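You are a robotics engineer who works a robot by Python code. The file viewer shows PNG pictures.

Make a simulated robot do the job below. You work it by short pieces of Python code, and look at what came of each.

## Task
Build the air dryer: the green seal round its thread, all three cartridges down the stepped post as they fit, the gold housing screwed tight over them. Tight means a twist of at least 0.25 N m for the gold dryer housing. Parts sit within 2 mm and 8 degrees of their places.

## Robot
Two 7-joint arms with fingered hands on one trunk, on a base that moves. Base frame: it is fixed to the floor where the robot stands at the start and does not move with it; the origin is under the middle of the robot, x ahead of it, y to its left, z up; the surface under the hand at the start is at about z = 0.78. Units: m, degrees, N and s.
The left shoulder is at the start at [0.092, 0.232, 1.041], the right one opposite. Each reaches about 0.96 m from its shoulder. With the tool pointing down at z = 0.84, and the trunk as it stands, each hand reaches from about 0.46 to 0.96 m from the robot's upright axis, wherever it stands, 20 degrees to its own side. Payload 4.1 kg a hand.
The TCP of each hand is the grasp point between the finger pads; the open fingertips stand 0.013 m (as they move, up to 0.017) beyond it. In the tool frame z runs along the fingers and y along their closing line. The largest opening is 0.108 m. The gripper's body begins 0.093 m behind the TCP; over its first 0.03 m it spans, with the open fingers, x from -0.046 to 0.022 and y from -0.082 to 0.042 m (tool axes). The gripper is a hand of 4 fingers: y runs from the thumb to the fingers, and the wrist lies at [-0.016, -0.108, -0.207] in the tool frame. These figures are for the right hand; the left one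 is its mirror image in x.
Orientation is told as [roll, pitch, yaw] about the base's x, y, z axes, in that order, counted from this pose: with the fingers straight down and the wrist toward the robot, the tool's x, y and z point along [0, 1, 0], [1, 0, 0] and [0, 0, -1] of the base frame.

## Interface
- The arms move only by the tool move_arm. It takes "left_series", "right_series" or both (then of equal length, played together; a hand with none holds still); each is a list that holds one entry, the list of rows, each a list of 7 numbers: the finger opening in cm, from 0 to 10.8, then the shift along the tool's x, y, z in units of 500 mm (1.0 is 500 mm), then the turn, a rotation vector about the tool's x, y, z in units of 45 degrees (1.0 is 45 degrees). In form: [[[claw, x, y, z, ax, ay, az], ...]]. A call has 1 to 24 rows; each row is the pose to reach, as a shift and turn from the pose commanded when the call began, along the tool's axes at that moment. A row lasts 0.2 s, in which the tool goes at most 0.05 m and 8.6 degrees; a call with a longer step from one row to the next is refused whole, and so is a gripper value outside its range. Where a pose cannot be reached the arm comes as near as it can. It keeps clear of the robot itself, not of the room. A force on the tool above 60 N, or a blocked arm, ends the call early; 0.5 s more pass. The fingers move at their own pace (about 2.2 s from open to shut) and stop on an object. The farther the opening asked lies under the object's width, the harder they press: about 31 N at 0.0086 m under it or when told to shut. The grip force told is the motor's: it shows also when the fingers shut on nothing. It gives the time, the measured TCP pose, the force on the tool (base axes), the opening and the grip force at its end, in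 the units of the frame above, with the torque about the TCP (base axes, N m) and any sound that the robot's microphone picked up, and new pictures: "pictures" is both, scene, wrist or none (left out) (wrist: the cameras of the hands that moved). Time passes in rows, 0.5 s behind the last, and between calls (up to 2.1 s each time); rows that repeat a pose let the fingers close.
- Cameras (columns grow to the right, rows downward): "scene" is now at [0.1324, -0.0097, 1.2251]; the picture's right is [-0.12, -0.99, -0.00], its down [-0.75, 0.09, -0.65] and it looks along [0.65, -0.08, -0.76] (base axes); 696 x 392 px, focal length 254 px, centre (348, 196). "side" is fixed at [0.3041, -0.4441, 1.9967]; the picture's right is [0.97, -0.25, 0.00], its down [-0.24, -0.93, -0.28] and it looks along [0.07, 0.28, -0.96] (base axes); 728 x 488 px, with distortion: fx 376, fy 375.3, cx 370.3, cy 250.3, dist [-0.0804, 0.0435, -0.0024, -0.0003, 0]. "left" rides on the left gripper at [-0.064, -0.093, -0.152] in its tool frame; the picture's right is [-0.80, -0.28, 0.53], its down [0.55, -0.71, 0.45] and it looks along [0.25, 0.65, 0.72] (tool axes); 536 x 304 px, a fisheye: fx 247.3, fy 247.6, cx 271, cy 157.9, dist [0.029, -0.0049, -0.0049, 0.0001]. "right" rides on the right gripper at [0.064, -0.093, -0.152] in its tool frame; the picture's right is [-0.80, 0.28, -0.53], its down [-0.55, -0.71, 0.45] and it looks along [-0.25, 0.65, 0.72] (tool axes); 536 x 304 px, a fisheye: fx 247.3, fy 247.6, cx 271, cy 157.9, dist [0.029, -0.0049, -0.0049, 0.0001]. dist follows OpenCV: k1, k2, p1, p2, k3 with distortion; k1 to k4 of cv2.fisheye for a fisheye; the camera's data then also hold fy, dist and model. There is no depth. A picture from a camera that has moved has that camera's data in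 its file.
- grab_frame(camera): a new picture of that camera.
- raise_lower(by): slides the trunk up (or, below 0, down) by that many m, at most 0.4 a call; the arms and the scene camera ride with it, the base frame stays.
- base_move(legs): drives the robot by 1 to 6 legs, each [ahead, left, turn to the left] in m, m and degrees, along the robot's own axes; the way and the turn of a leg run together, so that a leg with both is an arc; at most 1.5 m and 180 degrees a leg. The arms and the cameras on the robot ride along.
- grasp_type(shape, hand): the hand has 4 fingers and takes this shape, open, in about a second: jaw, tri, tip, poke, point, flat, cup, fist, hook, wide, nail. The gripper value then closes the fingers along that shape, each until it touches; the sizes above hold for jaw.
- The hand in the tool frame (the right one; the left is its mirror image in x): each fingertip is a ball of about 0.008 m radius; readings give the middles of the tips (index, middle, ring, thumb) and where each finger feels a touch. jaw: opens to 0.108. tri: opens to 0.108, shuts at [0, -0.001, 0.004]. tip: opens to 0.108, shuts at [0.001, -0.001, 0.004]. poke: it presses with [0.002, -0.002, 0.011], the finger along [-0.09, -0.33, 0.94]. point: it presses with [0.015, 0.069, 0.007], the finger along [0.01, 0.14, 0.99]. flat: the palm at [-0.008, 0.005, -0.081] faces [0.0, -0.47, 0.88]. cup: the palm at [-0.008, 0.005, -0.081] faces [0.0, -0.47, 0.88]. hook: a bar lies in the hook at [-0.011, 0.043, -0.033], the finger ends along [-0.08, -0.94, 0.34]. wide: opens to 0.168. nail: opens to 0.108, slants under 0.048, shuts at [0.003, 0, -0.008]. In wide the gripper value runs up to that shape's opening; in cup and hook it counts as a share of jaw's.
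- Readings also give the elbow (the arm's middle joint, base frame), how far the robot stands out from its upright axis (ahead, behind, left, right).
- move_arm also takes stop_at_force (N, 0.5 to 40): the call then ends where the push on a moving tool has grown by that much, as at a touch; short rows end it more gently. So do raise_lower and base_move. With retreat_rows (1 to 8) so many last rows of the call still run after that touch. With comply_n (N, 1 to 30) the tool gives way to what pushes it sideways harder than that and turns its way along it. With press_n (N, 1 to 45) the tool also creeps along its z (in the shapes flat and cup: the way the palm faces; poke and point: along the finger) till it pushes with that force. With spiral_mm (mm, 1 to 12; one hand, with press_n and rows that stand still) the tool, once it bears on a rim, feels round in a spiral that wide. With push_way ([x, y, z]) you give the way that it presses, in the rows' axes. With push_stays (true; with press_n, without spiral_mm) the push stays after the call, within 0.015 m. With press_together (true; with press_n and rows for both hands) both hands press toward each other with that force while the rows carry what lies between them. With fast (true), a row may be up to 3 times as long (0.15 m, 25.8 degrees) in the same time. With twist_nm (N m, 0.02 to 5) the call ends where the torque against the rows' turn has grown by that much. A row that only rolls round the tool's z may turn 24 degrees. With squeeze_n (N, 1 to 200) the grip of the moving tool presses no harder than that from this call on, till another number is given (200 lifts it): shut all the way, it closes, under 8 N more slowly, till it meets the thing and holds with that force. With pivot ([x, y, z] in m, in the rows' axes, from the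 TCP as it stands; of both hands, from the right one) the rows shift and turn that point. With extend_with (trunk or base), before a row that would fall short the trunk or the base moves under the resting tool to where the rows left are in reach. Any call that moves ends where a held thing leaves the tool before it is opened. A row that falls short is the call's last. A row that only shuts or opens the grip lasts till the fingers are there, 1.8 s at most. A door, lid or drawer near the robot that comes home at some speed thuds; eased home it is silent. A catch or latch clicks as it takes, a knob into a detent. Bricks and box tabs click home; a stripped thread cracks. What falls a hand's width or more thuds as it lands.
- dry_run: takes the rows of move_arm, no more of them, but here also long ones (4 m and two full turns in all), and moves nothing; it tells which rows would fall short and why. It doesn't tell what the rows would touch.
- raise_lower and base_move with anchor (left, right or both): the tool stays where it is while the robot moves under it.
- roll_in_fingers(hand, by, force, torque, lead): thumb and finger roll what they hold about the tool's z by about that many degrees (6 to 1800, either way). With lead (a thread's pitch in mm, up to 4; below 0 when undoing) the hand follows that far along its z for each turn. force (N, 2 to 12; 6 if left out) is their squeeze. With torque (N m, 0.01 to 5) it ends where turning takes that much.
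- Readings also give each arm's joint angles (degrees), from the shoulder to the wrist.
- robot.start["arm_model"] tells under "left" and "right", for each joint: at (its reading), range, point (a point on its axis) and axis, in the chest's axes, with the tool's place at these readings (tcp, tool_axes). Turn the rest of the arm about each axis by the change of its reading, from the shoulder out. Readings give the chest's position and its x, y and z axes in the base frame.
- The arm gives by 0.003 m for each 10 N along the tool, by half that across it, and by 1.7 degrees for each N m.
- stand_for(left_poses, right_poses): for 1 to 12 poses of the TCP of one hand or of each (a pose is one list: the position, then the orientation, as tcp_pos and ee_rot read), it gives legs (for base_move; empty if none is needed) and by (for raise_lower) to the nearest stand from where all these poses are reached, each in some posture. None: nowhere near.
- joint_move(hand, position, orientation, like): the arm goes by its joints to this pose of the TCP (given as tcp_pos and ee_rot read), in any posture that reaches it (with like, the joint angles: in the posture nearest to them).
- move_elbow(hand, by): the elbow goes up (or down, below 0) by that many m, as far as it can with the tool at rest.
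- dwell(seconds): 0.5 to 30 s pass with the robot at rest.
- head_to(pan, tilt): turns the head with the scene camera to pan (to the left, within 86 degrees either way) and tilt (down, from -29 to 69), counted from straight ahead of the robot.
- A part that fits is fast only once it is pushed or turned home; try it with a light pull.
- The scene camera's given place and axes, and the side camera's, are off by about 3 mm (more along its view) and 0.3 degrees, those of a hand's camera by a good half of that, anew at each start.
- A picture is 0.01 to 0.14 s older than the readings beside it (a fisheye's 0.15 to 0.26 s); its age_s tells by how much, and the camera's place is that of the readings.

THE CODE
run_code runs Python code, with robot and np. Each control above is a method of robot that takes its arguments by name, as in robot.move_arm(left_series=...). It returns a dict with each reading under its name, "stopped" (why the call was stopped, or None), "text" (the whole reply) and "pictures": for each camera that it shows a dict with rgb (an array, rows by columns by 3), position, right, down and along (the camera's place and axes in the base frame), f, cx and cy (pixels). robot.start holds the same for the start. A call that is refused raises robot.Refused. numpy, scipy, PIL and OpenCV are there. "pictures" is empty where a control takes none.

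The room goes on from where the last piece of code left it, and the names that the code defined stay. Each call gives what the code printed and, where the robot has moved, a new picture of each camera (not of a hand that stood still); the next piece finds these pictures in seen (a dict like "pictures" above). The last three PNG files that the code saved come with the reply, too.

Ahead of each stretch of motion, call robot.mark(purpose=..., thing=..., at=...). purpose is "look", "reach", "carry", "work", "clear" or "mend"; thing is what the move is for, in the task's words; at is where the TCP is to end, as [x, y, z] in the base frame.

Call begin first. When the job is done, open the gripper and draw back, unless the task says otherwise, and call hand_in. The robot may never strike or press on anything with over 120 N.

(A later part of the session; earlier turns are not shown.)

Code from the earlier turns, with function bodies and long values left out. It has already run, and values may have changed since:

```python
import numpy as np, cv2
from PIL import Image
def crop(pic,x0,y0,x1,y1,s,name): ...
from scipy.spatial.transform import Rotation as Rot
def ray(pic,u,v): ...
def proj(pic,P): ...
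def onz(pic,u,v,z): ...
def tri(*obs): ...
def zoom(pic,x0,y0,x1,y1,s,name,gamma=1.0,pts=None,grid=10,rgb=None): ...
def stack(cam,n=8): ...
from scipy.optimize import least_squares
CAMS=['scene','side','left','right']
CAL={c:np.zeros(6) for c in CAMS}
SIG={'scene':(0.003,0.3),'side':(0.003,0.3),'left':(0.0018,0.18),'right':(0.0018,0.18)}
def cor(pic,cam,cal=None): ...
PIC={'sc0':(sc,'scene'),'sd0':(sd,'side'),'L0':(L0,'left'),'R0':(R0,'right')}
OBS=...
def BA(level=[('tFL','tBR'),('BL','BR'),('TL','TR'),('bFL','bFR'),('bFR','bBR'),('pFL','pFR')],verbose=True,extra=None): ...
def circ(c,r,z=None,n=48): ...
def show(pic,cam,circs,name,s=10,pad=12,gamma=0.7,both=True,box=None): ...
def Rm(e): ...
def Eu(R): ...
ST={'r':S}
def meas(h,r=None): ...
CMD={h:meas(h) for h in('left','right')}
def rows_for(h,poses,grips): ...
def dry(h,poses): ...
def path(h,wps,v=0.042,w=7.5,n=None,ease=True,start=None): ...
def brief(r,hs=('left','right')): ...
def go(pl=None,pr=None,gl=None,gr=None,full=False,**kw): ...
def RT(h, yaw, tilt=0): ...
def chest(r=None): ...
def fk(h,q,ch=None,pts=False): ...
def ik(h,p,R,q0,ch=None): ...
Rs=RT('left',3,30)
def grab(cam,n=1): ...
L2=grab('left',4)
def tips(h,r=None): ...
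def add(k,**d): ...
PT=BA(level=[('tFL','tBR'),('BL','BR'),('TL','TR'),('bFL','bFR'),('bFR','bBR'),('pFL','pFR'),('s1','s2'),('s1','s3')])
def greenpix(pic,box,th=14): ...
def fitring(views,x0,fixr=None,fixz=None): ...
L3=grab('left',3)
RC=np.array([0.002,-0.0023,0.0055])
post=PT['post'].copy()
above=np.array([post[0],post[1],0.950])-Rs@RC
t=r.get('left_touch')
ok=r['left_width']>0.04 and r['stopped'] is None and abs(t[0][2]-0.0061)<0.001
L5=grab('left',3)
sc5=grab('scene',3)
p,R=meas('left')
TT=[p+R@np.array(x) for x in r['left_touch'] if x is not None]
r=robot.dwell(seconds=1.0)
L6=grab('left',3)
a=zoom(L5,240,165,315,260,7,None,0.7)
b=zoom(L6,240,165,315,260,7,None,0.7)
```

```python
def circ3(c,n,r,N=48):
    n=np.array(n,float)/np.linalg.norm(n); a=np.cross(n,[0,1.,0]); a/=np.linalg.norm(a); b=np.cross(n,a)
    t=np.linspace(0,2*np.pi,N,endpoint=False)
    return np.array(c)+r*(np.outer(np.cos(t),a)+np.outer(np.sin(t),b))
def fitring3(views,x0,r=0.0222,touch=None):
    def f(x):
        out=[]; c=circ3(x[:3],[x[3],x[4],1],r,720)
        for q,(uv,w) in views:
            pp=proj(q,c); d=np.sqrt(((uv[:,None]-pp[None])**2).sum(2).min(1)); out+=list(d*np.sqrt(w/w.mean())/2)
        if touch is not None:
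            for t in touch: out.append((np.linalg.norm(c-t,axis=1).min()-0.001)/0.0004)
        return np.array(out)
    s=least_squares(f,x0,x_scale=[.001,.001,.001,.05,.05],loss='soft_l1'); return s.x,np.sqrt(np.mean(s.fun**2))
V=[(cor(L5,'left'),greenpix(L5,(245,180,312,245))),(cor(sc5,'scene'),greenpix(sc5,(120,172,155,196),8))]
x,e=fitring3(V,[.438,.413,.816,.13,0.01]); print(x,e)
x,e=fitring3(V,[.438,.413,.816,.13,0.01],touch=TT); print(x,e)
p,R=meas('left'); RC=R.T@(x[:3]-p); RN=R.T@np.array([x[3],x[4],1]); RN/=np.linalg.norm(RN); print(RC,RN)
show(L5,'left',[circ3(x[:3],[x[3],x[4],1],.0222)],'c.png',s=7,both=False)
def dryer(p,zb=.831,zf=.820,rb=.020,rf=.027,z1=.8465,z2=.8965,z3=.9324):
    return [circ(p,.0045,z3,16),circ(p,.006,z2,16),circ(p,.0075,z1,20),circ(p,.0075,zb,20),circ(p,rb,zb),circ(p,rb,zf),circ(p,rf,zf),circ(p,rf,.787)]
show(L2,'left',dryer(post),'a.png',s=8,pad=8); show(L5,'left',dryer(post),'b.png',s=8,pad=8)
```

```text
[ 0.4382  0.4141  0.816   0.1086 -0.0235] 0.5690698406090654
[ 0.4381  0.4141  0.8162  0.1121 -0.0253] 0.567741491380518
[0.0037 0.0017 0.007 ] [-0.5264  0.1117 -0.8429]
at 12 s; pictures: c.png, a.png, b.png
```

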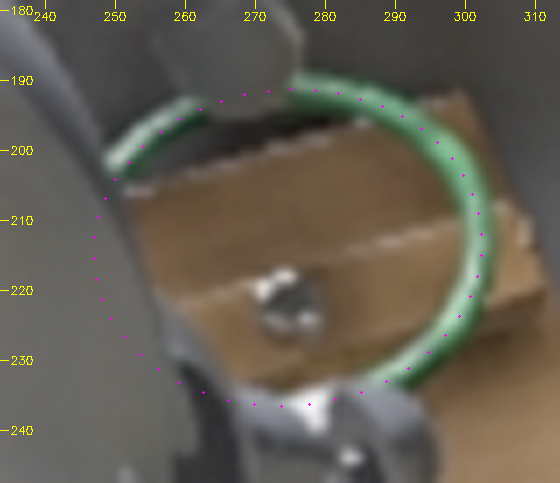

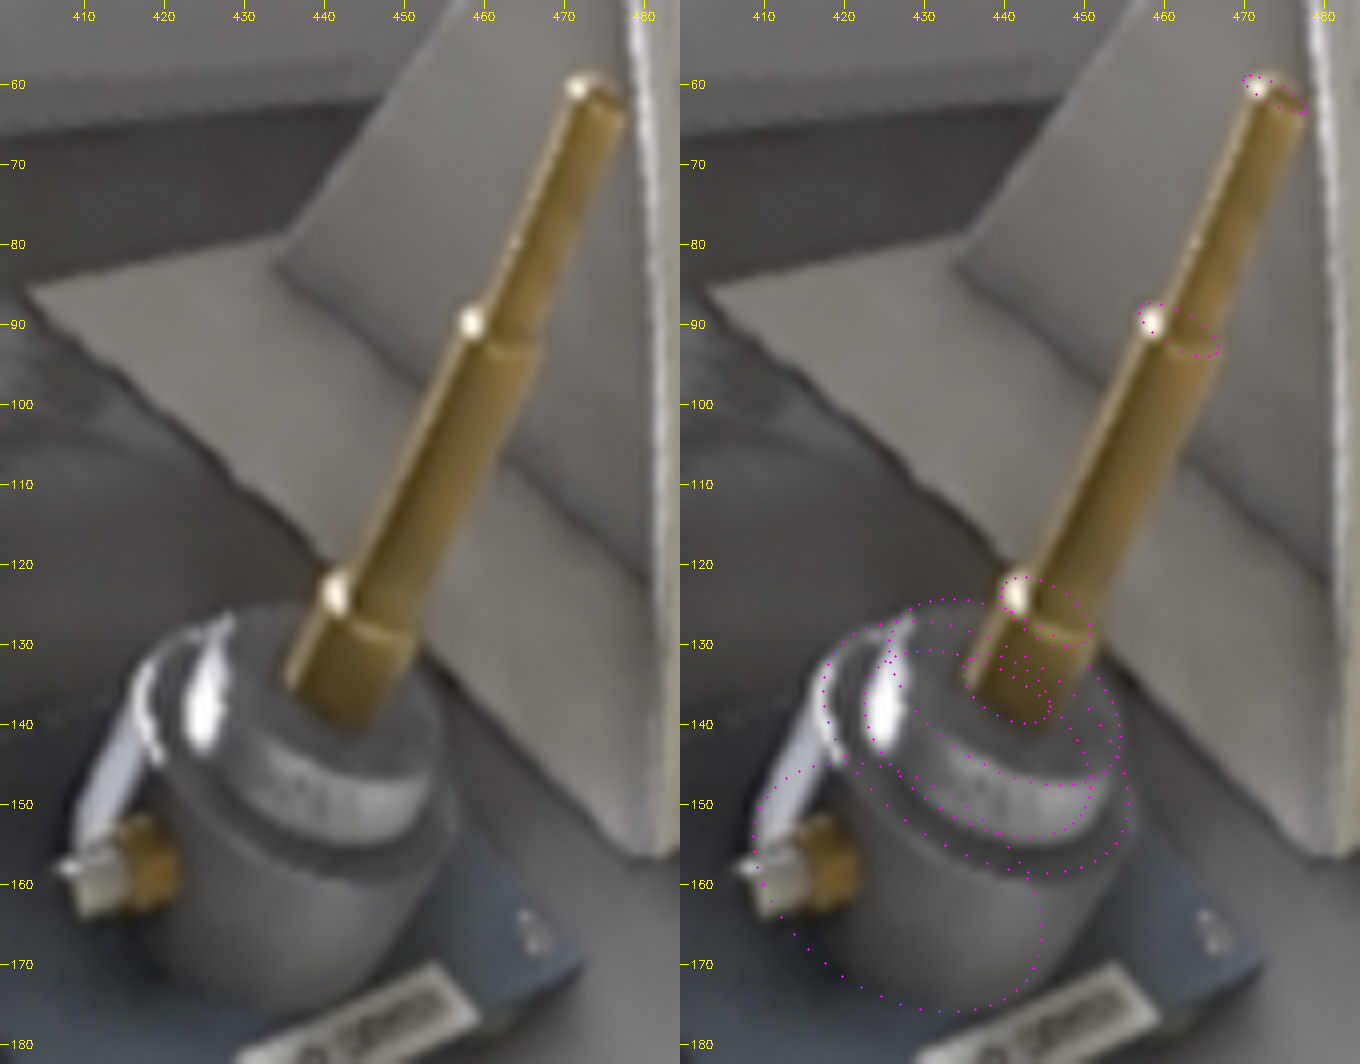

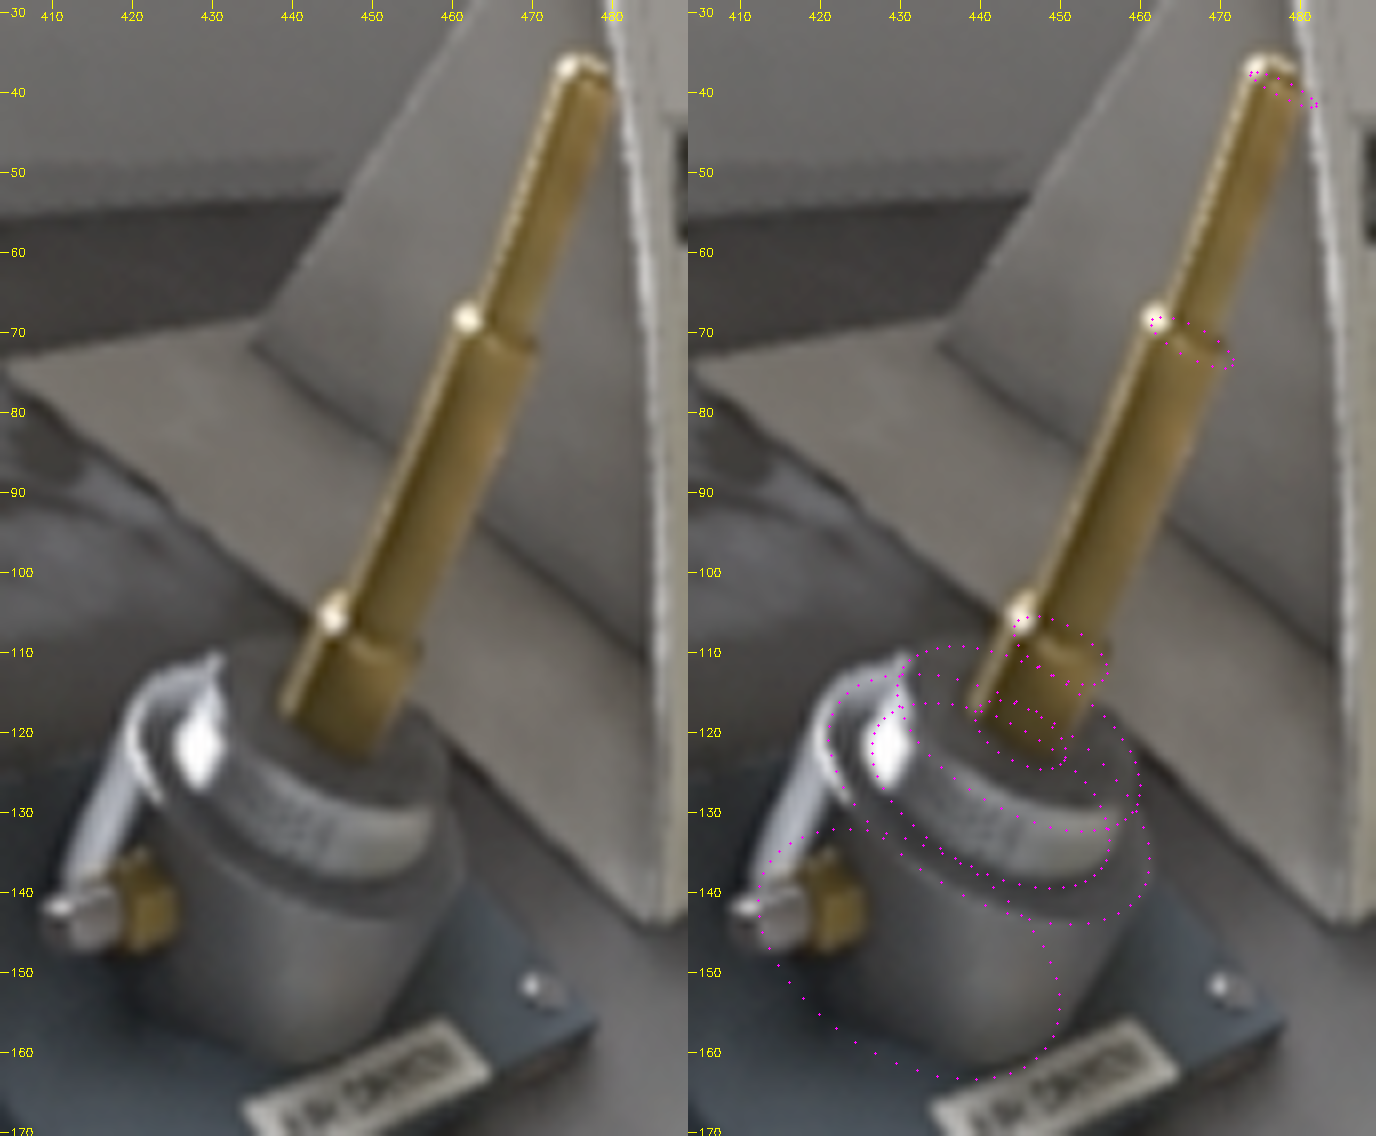

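```python
def align(R,n_tool,to=np.array([0,0,1.])):
    n=R@n_tool; ax=np.cross(n,to); s=np.linalg.norm(ax)
    return Rot.from_rotvec(ax/max(s,1e-9)*np.arcsin(s)).as_matrix()@R
Rl=align(Rs,RN); print(Eu(Rl))
def at(c,R,off): return (np.array(c,float)-R@off,R)
px,py=post[:2]
W=[at((0.445,0.40,0.88),Rs,RC),at((0.468,0.29,0.955),Rl,RC),at((px-.001,py+0.018,0.958),Rl,RC),at((px,py,0.94),Rl,RC),at((px,py,0.848),Rl,RC)]
ps=path('left',W,v=0.024); print(len(ps),dry('left',ps))
robot.mark(purpose='carry',thing='green seal',at=list(map(float,ps[-1][0])))
r=go(pl=ps); print(r.get('left_touch'),r['left_fingertips'])
L7=grab('left',3); sc7=grab('scene',3)
p,R=meas('left'); rc=circ3(p+R@RC,R@RN,.0222)
D=lambda p:dryer(p,.832,.820,.020,.028,.8475,.897,.934)
show(L7,'left',D(post)[2:7]+[rc],'a.png',s=7,pad=15); show(sc7,'scene',D(post)[:7]+[rc],'b.png',s=10,pad=14)
```

```text
[-31.9864  -6.4115   3.1113]
19 every row is in reach
left fingertips at the last pose, as now bent (base frame): [[0.502, 0.202, 0.856], [0.467, 0.242, 0.903], [0.464, 0.262, 0.9], [0.449, 0.201, 0.85]]
t 16.2 stopped: None
  left [0.4794, 0.2036, 0.8568] [-32.2, -6.7, 3.2] F [-0.9, 0.0, 0.2] M [-0.03, 0.02, -0.02] w 0.039 gf 4.2
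[[0.0049, 0.0244, 0.0114], None, None, [0.0033, -0.0219, 0.0055]] [[-0.0001, 0.0238, 0.0035], [0.0091, -0.0036, -0.0604], [0.0267, -0.0048, -0.0691], [0.0021, -0.0284, 0.0032]]
at 16 s; pictures: scene, left, side, a.png, b.png
```

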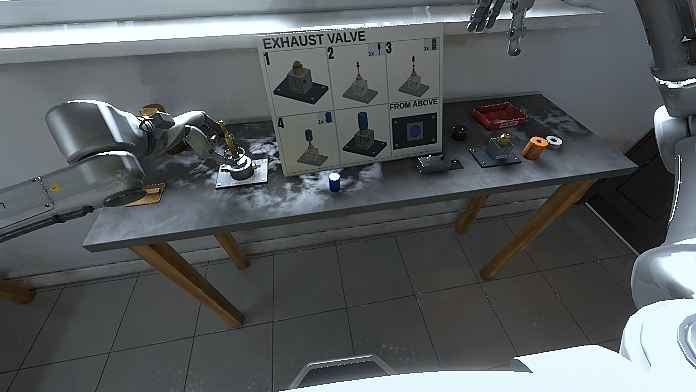

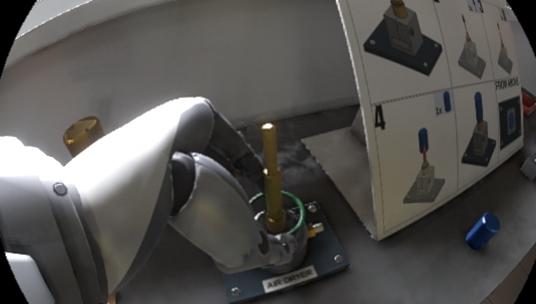

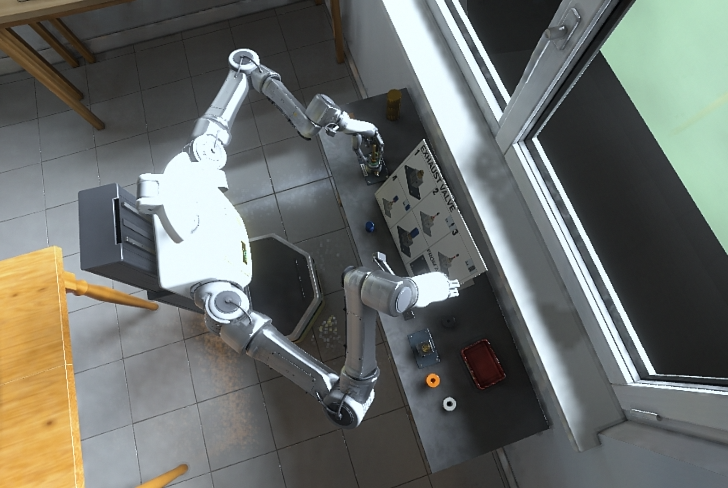

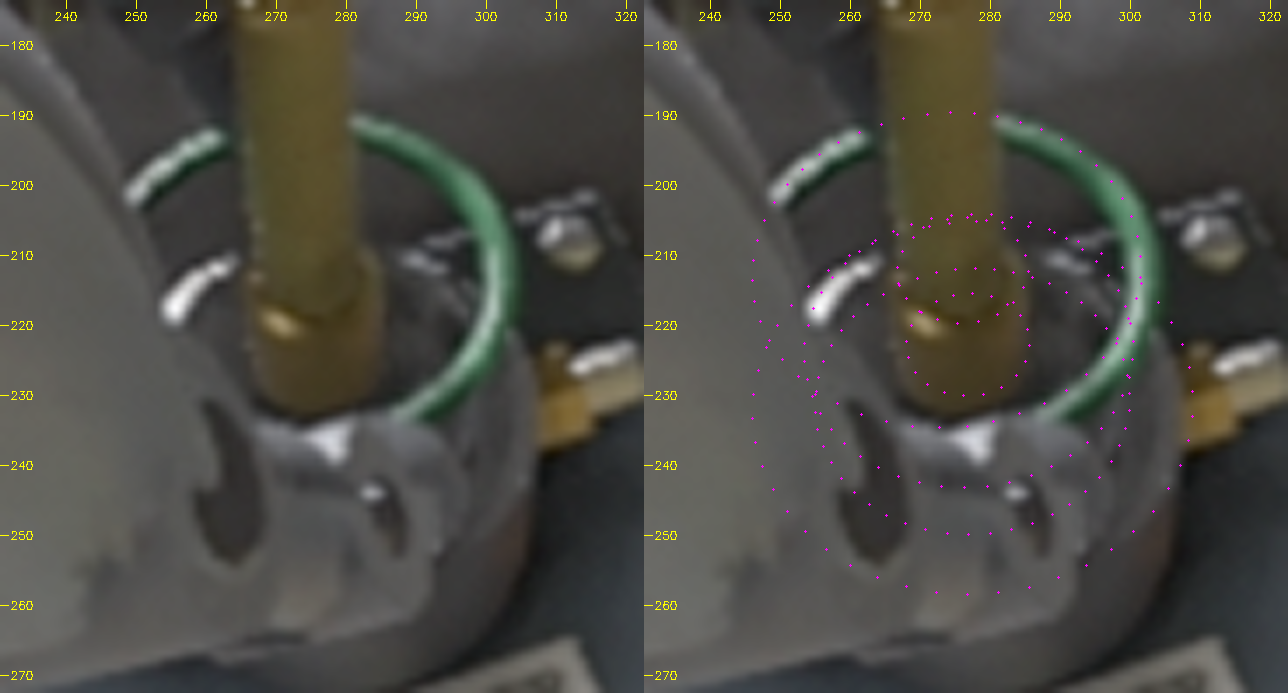

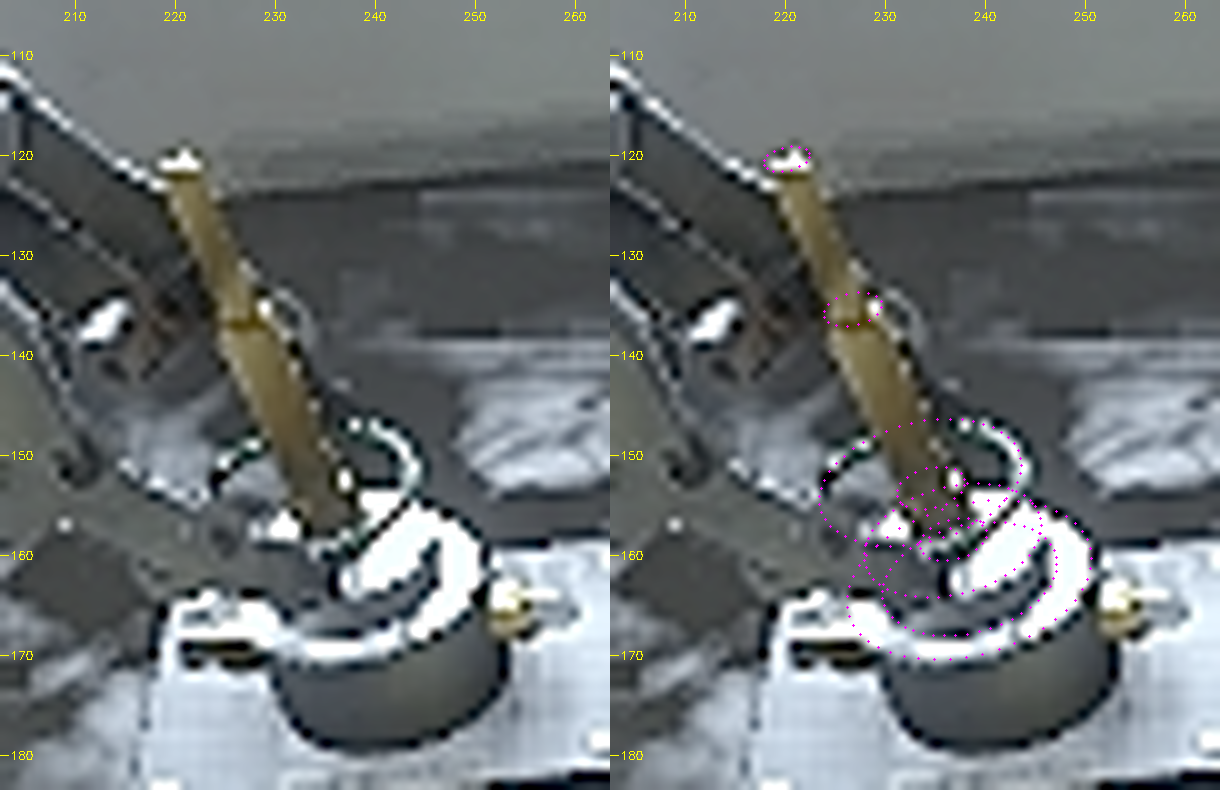

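```python
p,R=meas('left')
M=np.stack([L7['right'],L7['down'],L7['along']],1)
print(R.T@(L7['position']-p)); print(R.T@M)
print(seen['left']['position'],L7['position'], seen['left']['along'],L7['along'])
zoom(L7,240,110,340,240,9,'a.png',0.7,pts=proj(cor(L7,'left'),np.concatenate(D(post)[:4])))
zoom(L7,210,180,400,304,6,'b.png',0.6,pts=proj(cor(L7,'left'),[PT[k] for k in('pFL','pFR','s1','s2','s3','BL')]))
```

```text
[-0.0657 -0.0942 -0.1517]
[[-0.7973  0.5495  0.2497]
 [-0.2821 -0.705   0.6507]
 [ 0.5336  0.4485  0.717 ]]
[0.3655 0.2225 1.0081] [0.3655 0.2225 1.0081] [ 0.741  -0.1296 -0.6588] [ 0.741  -0.1296 -0.6588]
at 16 s; pictures: a.png, b.png
```

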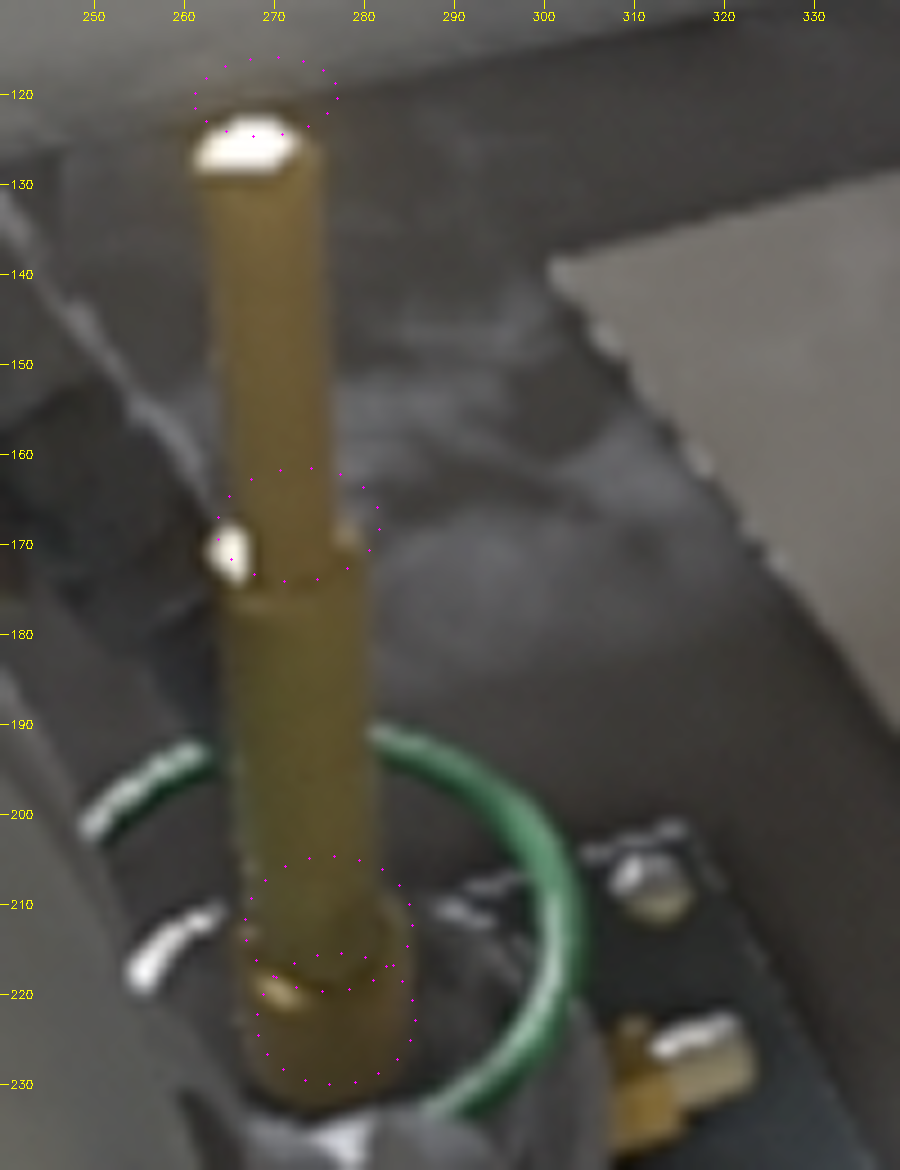

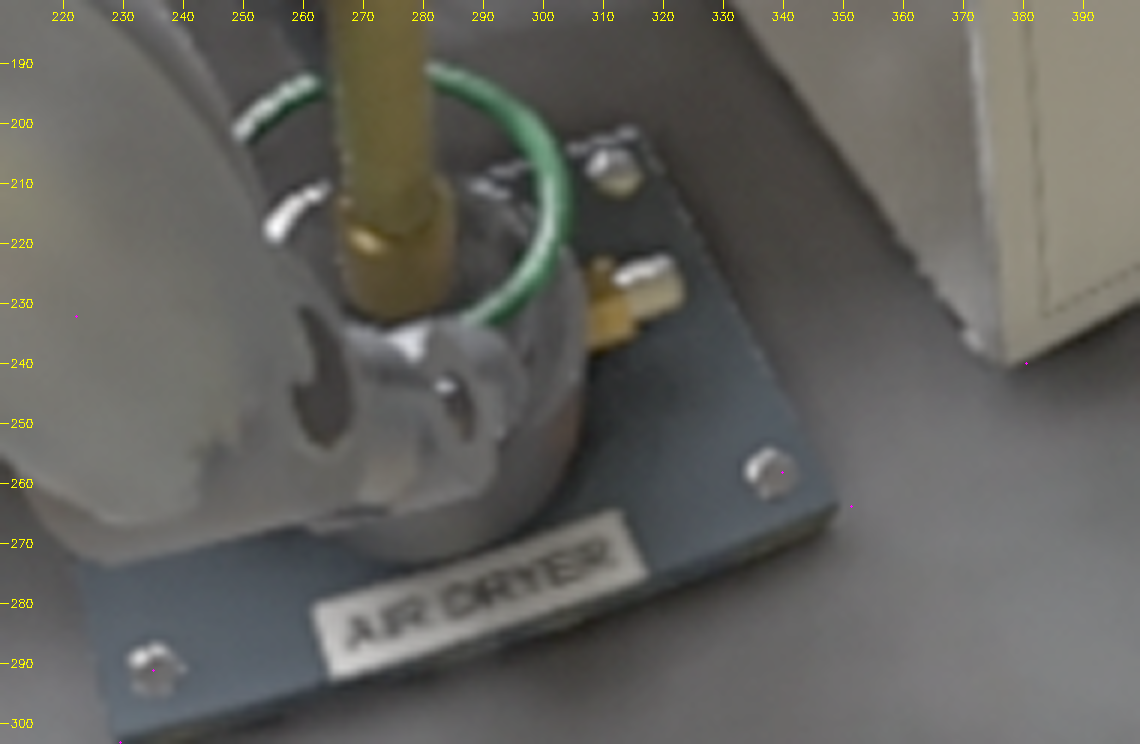

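```python
PIC.update({'L3':(L3,'left'),'L5':(L5,'left'),'L7':(L7,'left')})
add('L7',post=(268.3,125.7),sh2=(271.3,170.5),sh1=(274.8,213.7),boss=(275.7,225.2),s1=(235.3,291),s2=(337.8,258.2),pFR=(349,263.5),pFL=(228.3,303),BL=(378,240))
add('L2',sh2=(462.3,90.6),sh1=(446.3,125.6),boss=(441,135))
add('L5',post=(477,37.3),sh2=(466,69.8),sh1=(449.7,108.2),boss=(444.5,118.3),s2=(471.5,152.3),pFR=(478,156.3),pin=(274.8,221.3),bBR=(299.3,191.8))
add('L3',post=(483.7,17.3),sh2=(473.6,51),sh1=(457.5,91.3),boss=(452.3,102.6),s1=(428.5,162.3),s2=(479.3,140),s3=(392.6,121),pFL=(426.5,172.5),pFR=(486,144.3),BL=(493.3,133),house=(241.8,11),bFR=(328.8,234),bBR=(301.8,178.3),pin=(275.5,208.3))
del OBS['house']['L0']
NU={}
def corp(k):
    p,c=PIC[k]; return cor(p,c,{c:CAL[c]+NU.get(k,0)})
LEVEL=[('tFL','tBR'),('BL','BR'),('TL','TR'),('bFL','bFR'),('bFR','bBR'),('pFL','pFR'),('s1','s2'),('s1','s3')]
VERT=[('post','sh2'),('post','sh1'),('post','boss')]
FIX={}
def BA2(verbose=()):
    names=list(OBS); ks=[k for k in PIC if PIC[k][1]!='side']
    P0=[PT[n] if n in PT else (FIX[n][0] if n in FIX else tri(*[(corp(k),*uv) for k,uv in OBS[n].items()])[0]) for n in names]
    x0=np.concatenate([CAL[c] for c in CAMS]+[NU.get(k,np.zeros(6)) for k in ks]+P0); o=24+6*len(ks)
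    byp={k:[(i,OBS[n][k]) for i,n in enumerate(names) if k in OBS[n]] for k in PIC}
    byp={k:(np.array([a for a,b in v]),np.array([b for a,b in v])) for k,v in byp.items() if v}
    ix={n:i for i,n in enumerate(names)}
    def un(x): return {c:x[6*i:6*i+6] for i,c in enumerate(CAMS)},{k:x[24+6*i:30+6*i] for i,k in enumerate(ks)},x[o:].reshape(-1,3)
    def f(x,det=False):
        cal,nu,P=un(x); r=[];D={}
        for k,(ii,uv) in byp.items():
            p,c=PIC[k]; e=proj(cor(p,c,{c:cal[c]+nu.get(k,0)}),P[ii])-uv; r.append(e.ravel()/0.5)
            if det:
                for i,ee in zip(ii,e): D[names[i],k]=ee
        for c in CAMS: r+=[cal[c][:3]/(SIG[c][0]*np.array([1,1,1.7])),cal[c][3:]/np.radians(SIG[c][1])]
        for k in ks: r+=[nu[k][:3]/0.0006,nu[k][3:]/np.radians(0.08)]
        r.append([(P[ix[a]][2]-P[ix[b]][2])/0.0005 for a,b in LEVEL])
        for a,b in VERT: r.append((P[ix[a]][:2]-P[ix[b]][:2])/0.0001)
        for n,(q,s) in FIX.items(): r.append((P[ix[n]]-q)/s)
        return D if det else np.concatenate(r)
    s=least_squares(f,x0,loss='soft_l1',x_scale=0.003,max_nfev=40)
    cal,nu,P=un(s.x); CAL.update(cal); NU.update(nu); D=f(s.x,True)
    PT.update({n:P[i] for n,i in ix.items()})
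    for c in CAMS: print(c,cal[c][:3]*1000,np.degrees(cal[c][3:]))
    for n in verbose: print(n,PT[n],{k:round(float(np.linalg.norm(D[n,k])),1) for k in OBS[n]})
BA2(['post','sh2','sh1','boss','s1','s2','s3','pFL','pFR','house','pin','bFR','tFL','white','orange','black','BL'])
for k in NU: print(k,NU[k][:3]*1000,np.degrees(NU[k][3:]))
V=[(corp('L7'),greenpix(L7,(245,180,312,245))),(cor(sc7,'scene'),greenpix(sc7,(220,143,248,163),8))]
p,R=meas('left'); TT=[p+R@np.array(x) for x in r['left_touch'] if x is not None]; print(TT)
print(fitring3(V,[.481,.2,.848,.0,0.01])); print(fitring3(V[:1],[.481,.2,.848,.0,0.01]));print(fitring3(V,[.481,.2,.848,.0,0.01],touch=TT))
```

```text
scene [-0.9182  3.8709 -6.8637] [-0.1198 -0.0852 -0.0829]
side [0.7107 0.7644 0.8655] [-0.0526  0.1532 -0.057 ]
left [ 0.8159 -1.7533  0.5461] [-0.1226 -0.0432  0.0687]
right [ 0.1795 -0.7605  0.9531] [-0.0184  0.0592  0.0405]
post [0.4835 0.2011 0.9314] {'sc0': 0.7, 'sd0': 0.5, 'L2': 0.3, 'L1': 0.2, 'sc2': 0.5, 'L7': 0.7, 'L5': 0.6, 'L3': 0.1}
sh2 [0.4835 0.2011 0.8954] {'L7': 0.1, 'L2': 0.3, 'L5': 0.3, 'L3': 0.4}
sh1 [0.4835 0.2011 0.8463] {'L7': 0.2, 'L2': 0.4, 'L5': 0.4, 'L3': 0.2}
boss [0.4835 0.2011 0.8309] {'L7': 1.2, 'L2': 0.4, 'L5': 0.4, 'L3': 0.4}
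s1 [0.4472 0.2499 0.7894] {'L2': 0.3, 'L1': 0.4, 'sc2': 0.5, 'sc0': 0.7, 'L7': 0.5, 'L3': 0.2}
s2 [0.4538 0.1487 0.7896] {'L2': 0.1, 'L1': 0.2, 'sc2': 0.1, 'sc0': 0.4, 'L7': 0.3, 'L5': 0.5, 'L3': 0.0}
s3 [0.5139 0.2542 0.7895] {'L2': 0.4, 'L1': 0.6, 'L3': 0.1}
pFL [0.438  0.2579 0.7862] {'sc0': 0.4, 'sd0': 0.1, 'L2': 0.2, 'L1': 0.5, 'sc2': 0.3, 'L7': 0.2, 'L3': 0.3}
pFR [0.446  0.1391 0.7866] {'sc0': 0.4, 'sd0': 0.1, 'L2': 0.3, 'L1': 0.1, 'sc2': 0.1, 'L7': 0.5, 'L5': 0.6, 'L3': 0.4}
house [0.6072 0.4015 0.8998] {'sc0': 0.2, 'sd0': 0.5, 'L2': 0.2, 'sc2': 0.4, 'L3': 0.1}
pin [0.4399 0.4135 0.797 ] {'sc0': 0.2, 'sd0': 0.1, 'L2': 0.3, 'sc2': 0.3, 'L5': 0.2, 'L3': 0.6}
bFR [0.412  0.3769 0.7839] {'sc0': 0.2, 'sd0': 0.1, 'L2': 0.1, 'sc2': 0.1, 'L3': 0.1}
tFL [0.316  0.4895 0.7784] {'sc0': 0.1, 'sd0': 0.4}
white [ 0.5063 -0.628   0.8002] {'sc0': 0.2, 'sd0': 0.2, 'R1': 0.1}
orange [ 0.4734 -0.5475  0.8282] {'sc0': 0.1, 'sd0': 0.1}
black [ 0.5736 -0.3894  0.8085] {'sc0': 0.4, 'R0': 0.2, 'sd0': 0.2, 'R1': 0.1}
BL [0.4599 0.0992 0.7858] {'sc0': 1.0, 'L0': 0.5, 'sd0': 0.2, 'L2': 0.7, 'L1': 0.3, 'L7': 0.6, 'L3': 0.6}
sc0 [-0.1098  0.0388 -0.1493] [ 0.003  -0.0169  0.0021]
L0 [ 0.0149  0.0935 -0.2265] [-0.0162  0.0221  0.0081]
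R0 [-0.0726 -0.3106 -0.0216] [0.0214 0.0038 0.0096]
L1 [ 0.1293 -0.0494  0.2924] [ 0.0177 -0.0079 -0.0033]
R1 [0.093  0.2098 0.0568] [-0.0255  0.0073 -0.0017]
L2 [ 0.0441 -0.2636  1.3191] [ 0.0238 -0.0764 -0.0161]
sc2 [0.0735 0.0564 0.0892] [-0.011   0.0108 -0.0078]
L3 [-1.0945  0.0561 -1.1462] [-0.0053  0.0138  0.013 ]
L5 [0.4041 1.2864 0.7314] [-0.0485 -0.0236  0.0069]
L7 [ 0.0892 -1.2511 -0.9599] [0.0025 0.0502 0.0041]
[array([0.5051, 0.2031, 0.8475]), array([0.4584, 0.2023, 0.8479])]
code22:10: RuntimeWarning: Mean of empty slice.
  pp=proj(q,c); d=np.sqrt(((uv[:,None]-pp[None])**2).sum(2).min(1)); out+=list(d*np.sqrt(w/w.mean())/2)
numpy/_core/_methods.py:144: RuntimeWarning: invalid value encountered in scalar divide
  ret = ret.dtype.type(ret / rcount)
(array([ 0.5063,  0.1917,  0.8156, -0.2198, -0.1984]), np.float64(0.5343656362941201))
(array([ 0.5063,  0.1917,  0.8156, -0.2198, -0.1984]), np.float64(0.5343656362941201))
(array([ 0.482 ,  0.2017,  0.8481, -0.0078,  0.0778]), np.float64(0.5514193713159286))
at 16 s; pictures: none, as the robot has not moved
```

```python
post=PT['post'].copy()
p=CMD['left'][0]+[0.0015,-0.0006,-0.0138]
robot.mark(purpose='carry',thing='green seal',at=list(map(float,p)))
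r=go(pl=path('left',[(p,Rl)],v=0.008),stop_at_force=3); print(r.get('left_touch'))
L8=grab('left',4); sc8=grab('scene',4)
D=lambda p:dryer(p,.831,.819,.020,.028,.8463,.8954,.9314)
show(L8,'left',[D(post)[i] for i in(2,3,4,6)],'a.png',s=9,pad=8,gamma=0.55); show(sc8,'scene',D(post)[3:7],'b.png',s=12,pad=10)
```

```text
t 17.4 stopped: None
  left [0.4789, 0.202, 0.8438] [-32.2, -6.7, 3.2] F [0.9, -0.4, 0.5] M [-0.02, 0.02, 0.01] w 0.039 gf 5.4
[[0.0053, 0.0244, 0.011], None, None, [0.0027, -0.0224, 0.0055]]
at 17 s; pictures: scene, left, side, a.png, b.png
```

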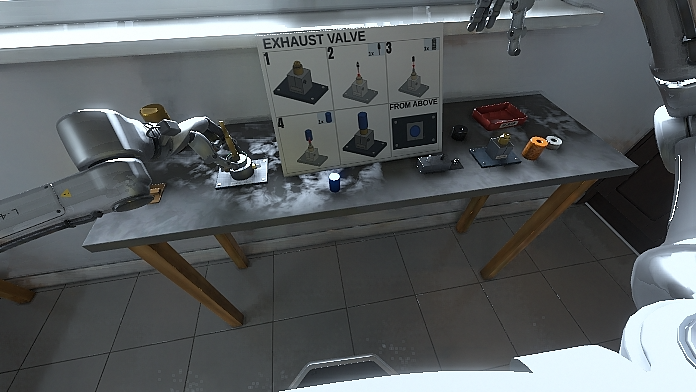

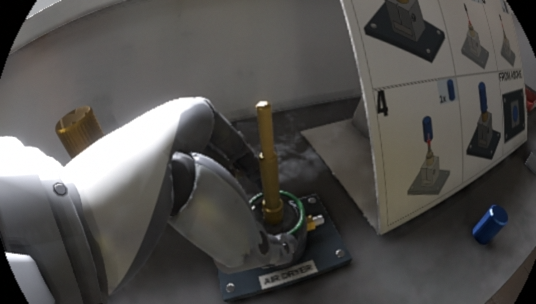

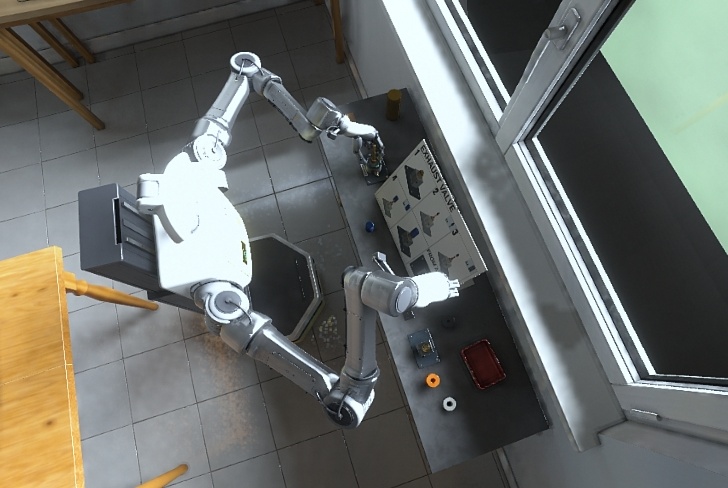

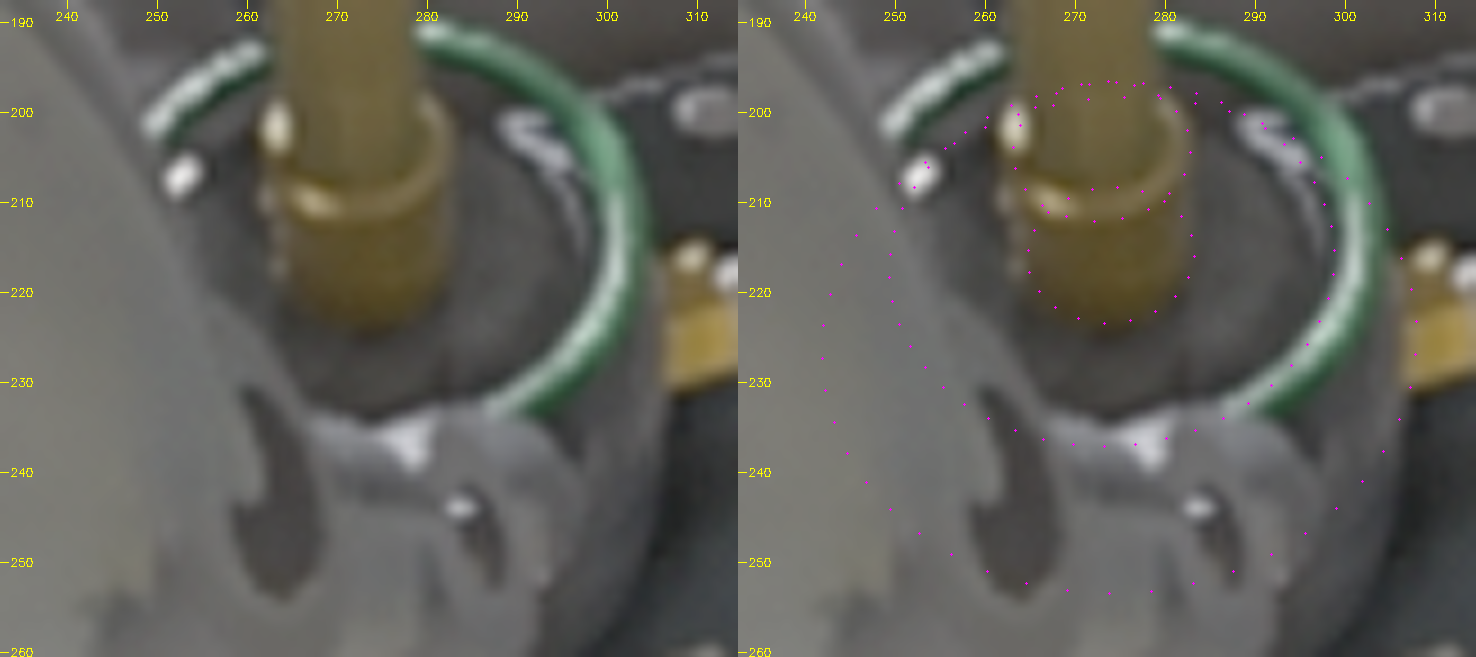

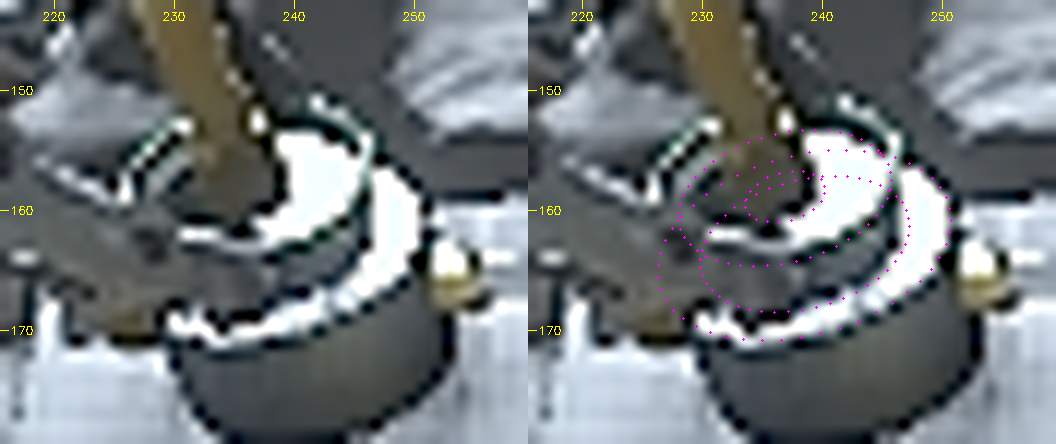

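```python
p0=CMD['left'][0]
d=np.array([-0.0002,0.0012,0])
ps=[(p0+d+[0,0,-z],Rl) for z in(0.001,0.0025,0.004,0.0055,0.007,0.0085,0.010)]
robot.mark(purpose='carry',thing='green seal',at=list(map(float,ps[-1][0])))
r=go(pl=ps,stop_at_force=2.5); print(r.get('left_touch'))
L9=grab('left',4); sc9=grab('scene',4)
show(L9,'left',[D(post)[i] for i in(2,3,4,6)],'a.png',s=9,pad=8,gamma=0.55); show(sc9,'scene',D(post)[3:7],'b.png',s=12,pad=10)
```

```text
time: 19.6
left_tcp_pos: [0.4785, 0.2032, 0.8369]
left_ee_rot: [-32.2, -6.7, 3.2]
left_force: [0.7, 0.2, 2.1]
left_moment: [-0.03, -0.01, 0.01]
left_width: 0.0337
left_finger_force: 5.2
left_shape: tip
left_fingertips: [[-0.0001, 0.0238, 0.0035], [0.0091, -0.0036, -0.0604], [0.0267, -0.0048, -0.0691], [0.0022, -0.028, 0.0039]]
left_touch: [[0.0036, 0.024, 0.011], -, -, [0.0024, -0.0221, 0.0064]]
left_joint angles: [37.8, 72.9, -44.1, 133.0, 40.4, -50.4, 89.6]
left_elbow: [0.1223, 0.5791, 0.948]
right_tcp_pos: [0.4758, -0.3139, 1.0708]
right_ee_rot: [0.0, 0.1, 0.1]
right_force: [0.3, -0.7, 0.2]
right_moment: [-0.02, 0.0, -0.03]
right_width: 0.1079
right_finger_force: 0.1
right_shape: jaw
right_fingertips: [[0.0092, 0.0607, 0.0038], [-0.0101, 0.0619, 0.0038], [-0.028, 0.0621, 0.0002], [-0.0068, -0.0619, 0.0023]]
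right_joint angles: [65.3, 64.3, -16.5, 119.1, 73.2, -112.0, 53.4]
right_elbow: [0.2246, -0.5245, 1.0313]
left joints allow a turn about the tool's z of: [40.0, -100.0]
trunk travel left (down, up): [-0.525, 0.415]
robot x, y, heading: [-0.1191, 0.002, 0.2]
stands out: [0.678, 0.289, 0.651, 0.606]
chest position: [-0.1165, 0.0, 1.0192]
chest axes: [[1.0, 0.0019, -0.0034], [-0.0019, 1.0, 0.0], [0.0034, 0.0, 1.0]]
head pan, tilt: [-6.6, 49.1]
stopped in row 7 (left hand): the force on the tool changed by as much as was asked; the commanded pose now lies on the row's line, as far along as the tool got
[[0.0036, 0.024, 0.011], None, None, [0.0024, -0.0221, 0.0064]]
at 20 s; pictures: scene, left, side, a.png, b.png
```

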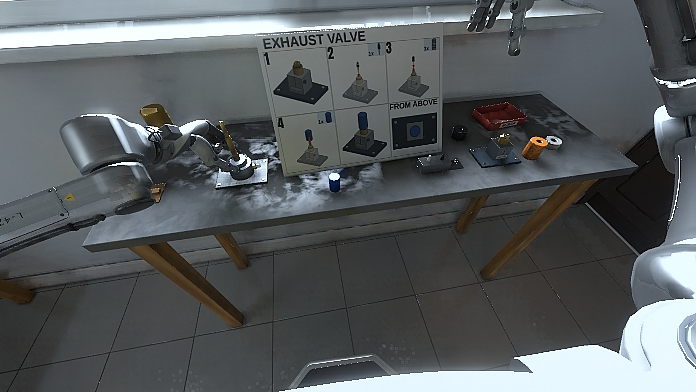

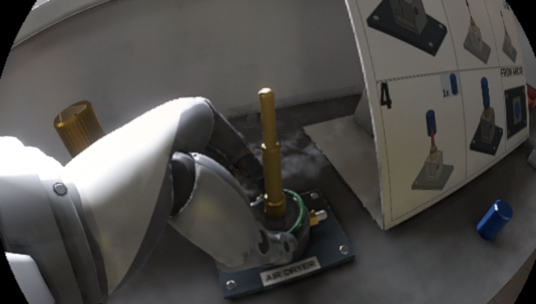

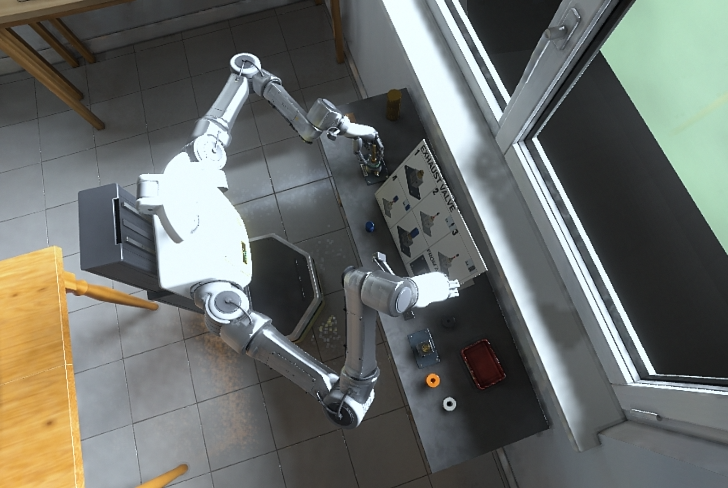

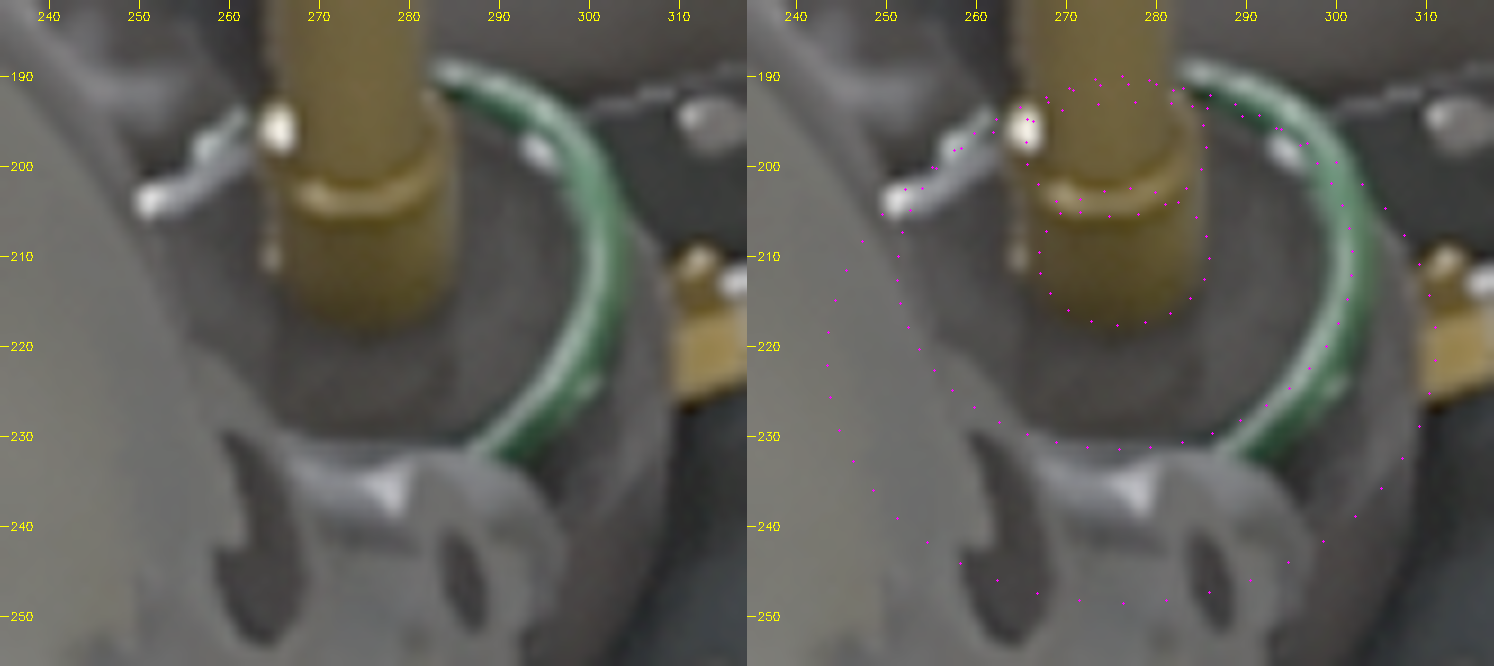

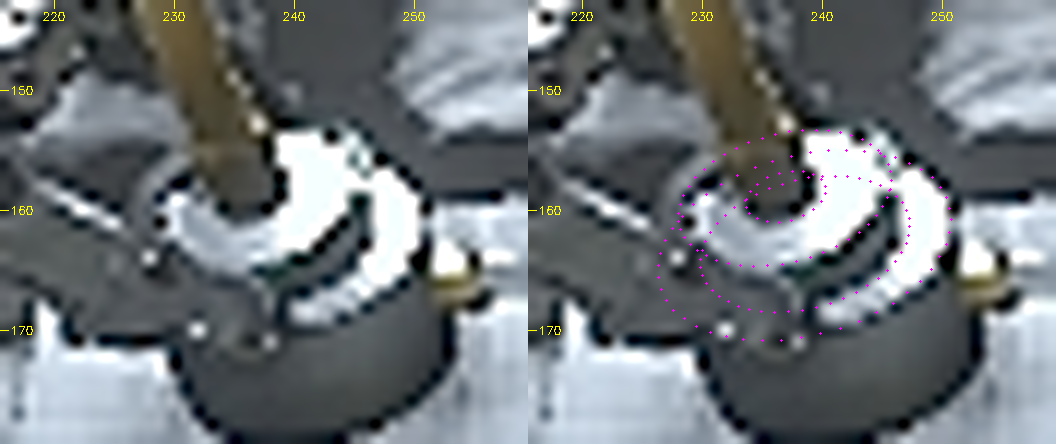

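```python
CMD['left']=(CMD['left'][0],Rl)
CMD['left']=meas('left')
p0,Rc=CMD['left']
ps=[(p0+[0,-0.0008,0.0002],Rc),(p0+[0,-0.0016,0.0003],Rc),(p0+[0,-0.0016,0.0003],Rc),(p0+[0,-0.0016,0.0003],Rc)]
robot.mark(purpose='carry',thing='green seal',at=list(map(float,ps[-1][0])))
r=go(pl=ps); print(r.get('left_touch'),r.get('left_mean force'))
L10=grab('left',4); sc10=grab('scene',4)
a=zoom(L9,240,175,320,250,9,None,0.55);b=zoom(L10,240,175,320,250,9,None,0.55)
Image.fromarray(np.concatenate([a,b],1)).save('a.png')
```

```text
t 20.7 stopped: None
  left [0.4788, 0.2024, 0.8362] [-32.0, -6.3, 3.3] F [2.1, 2.3, 1.8] M [0.01, -0.07, 0.01] w 0.0368 gf 5.0
[[0.0042, 0.0237, 0.0115], None, None, [0.0034, -0.022, 0.0056]] [0.79, 1.16, 1.71]
at 21 s; pictures: scene, side, a.png
```

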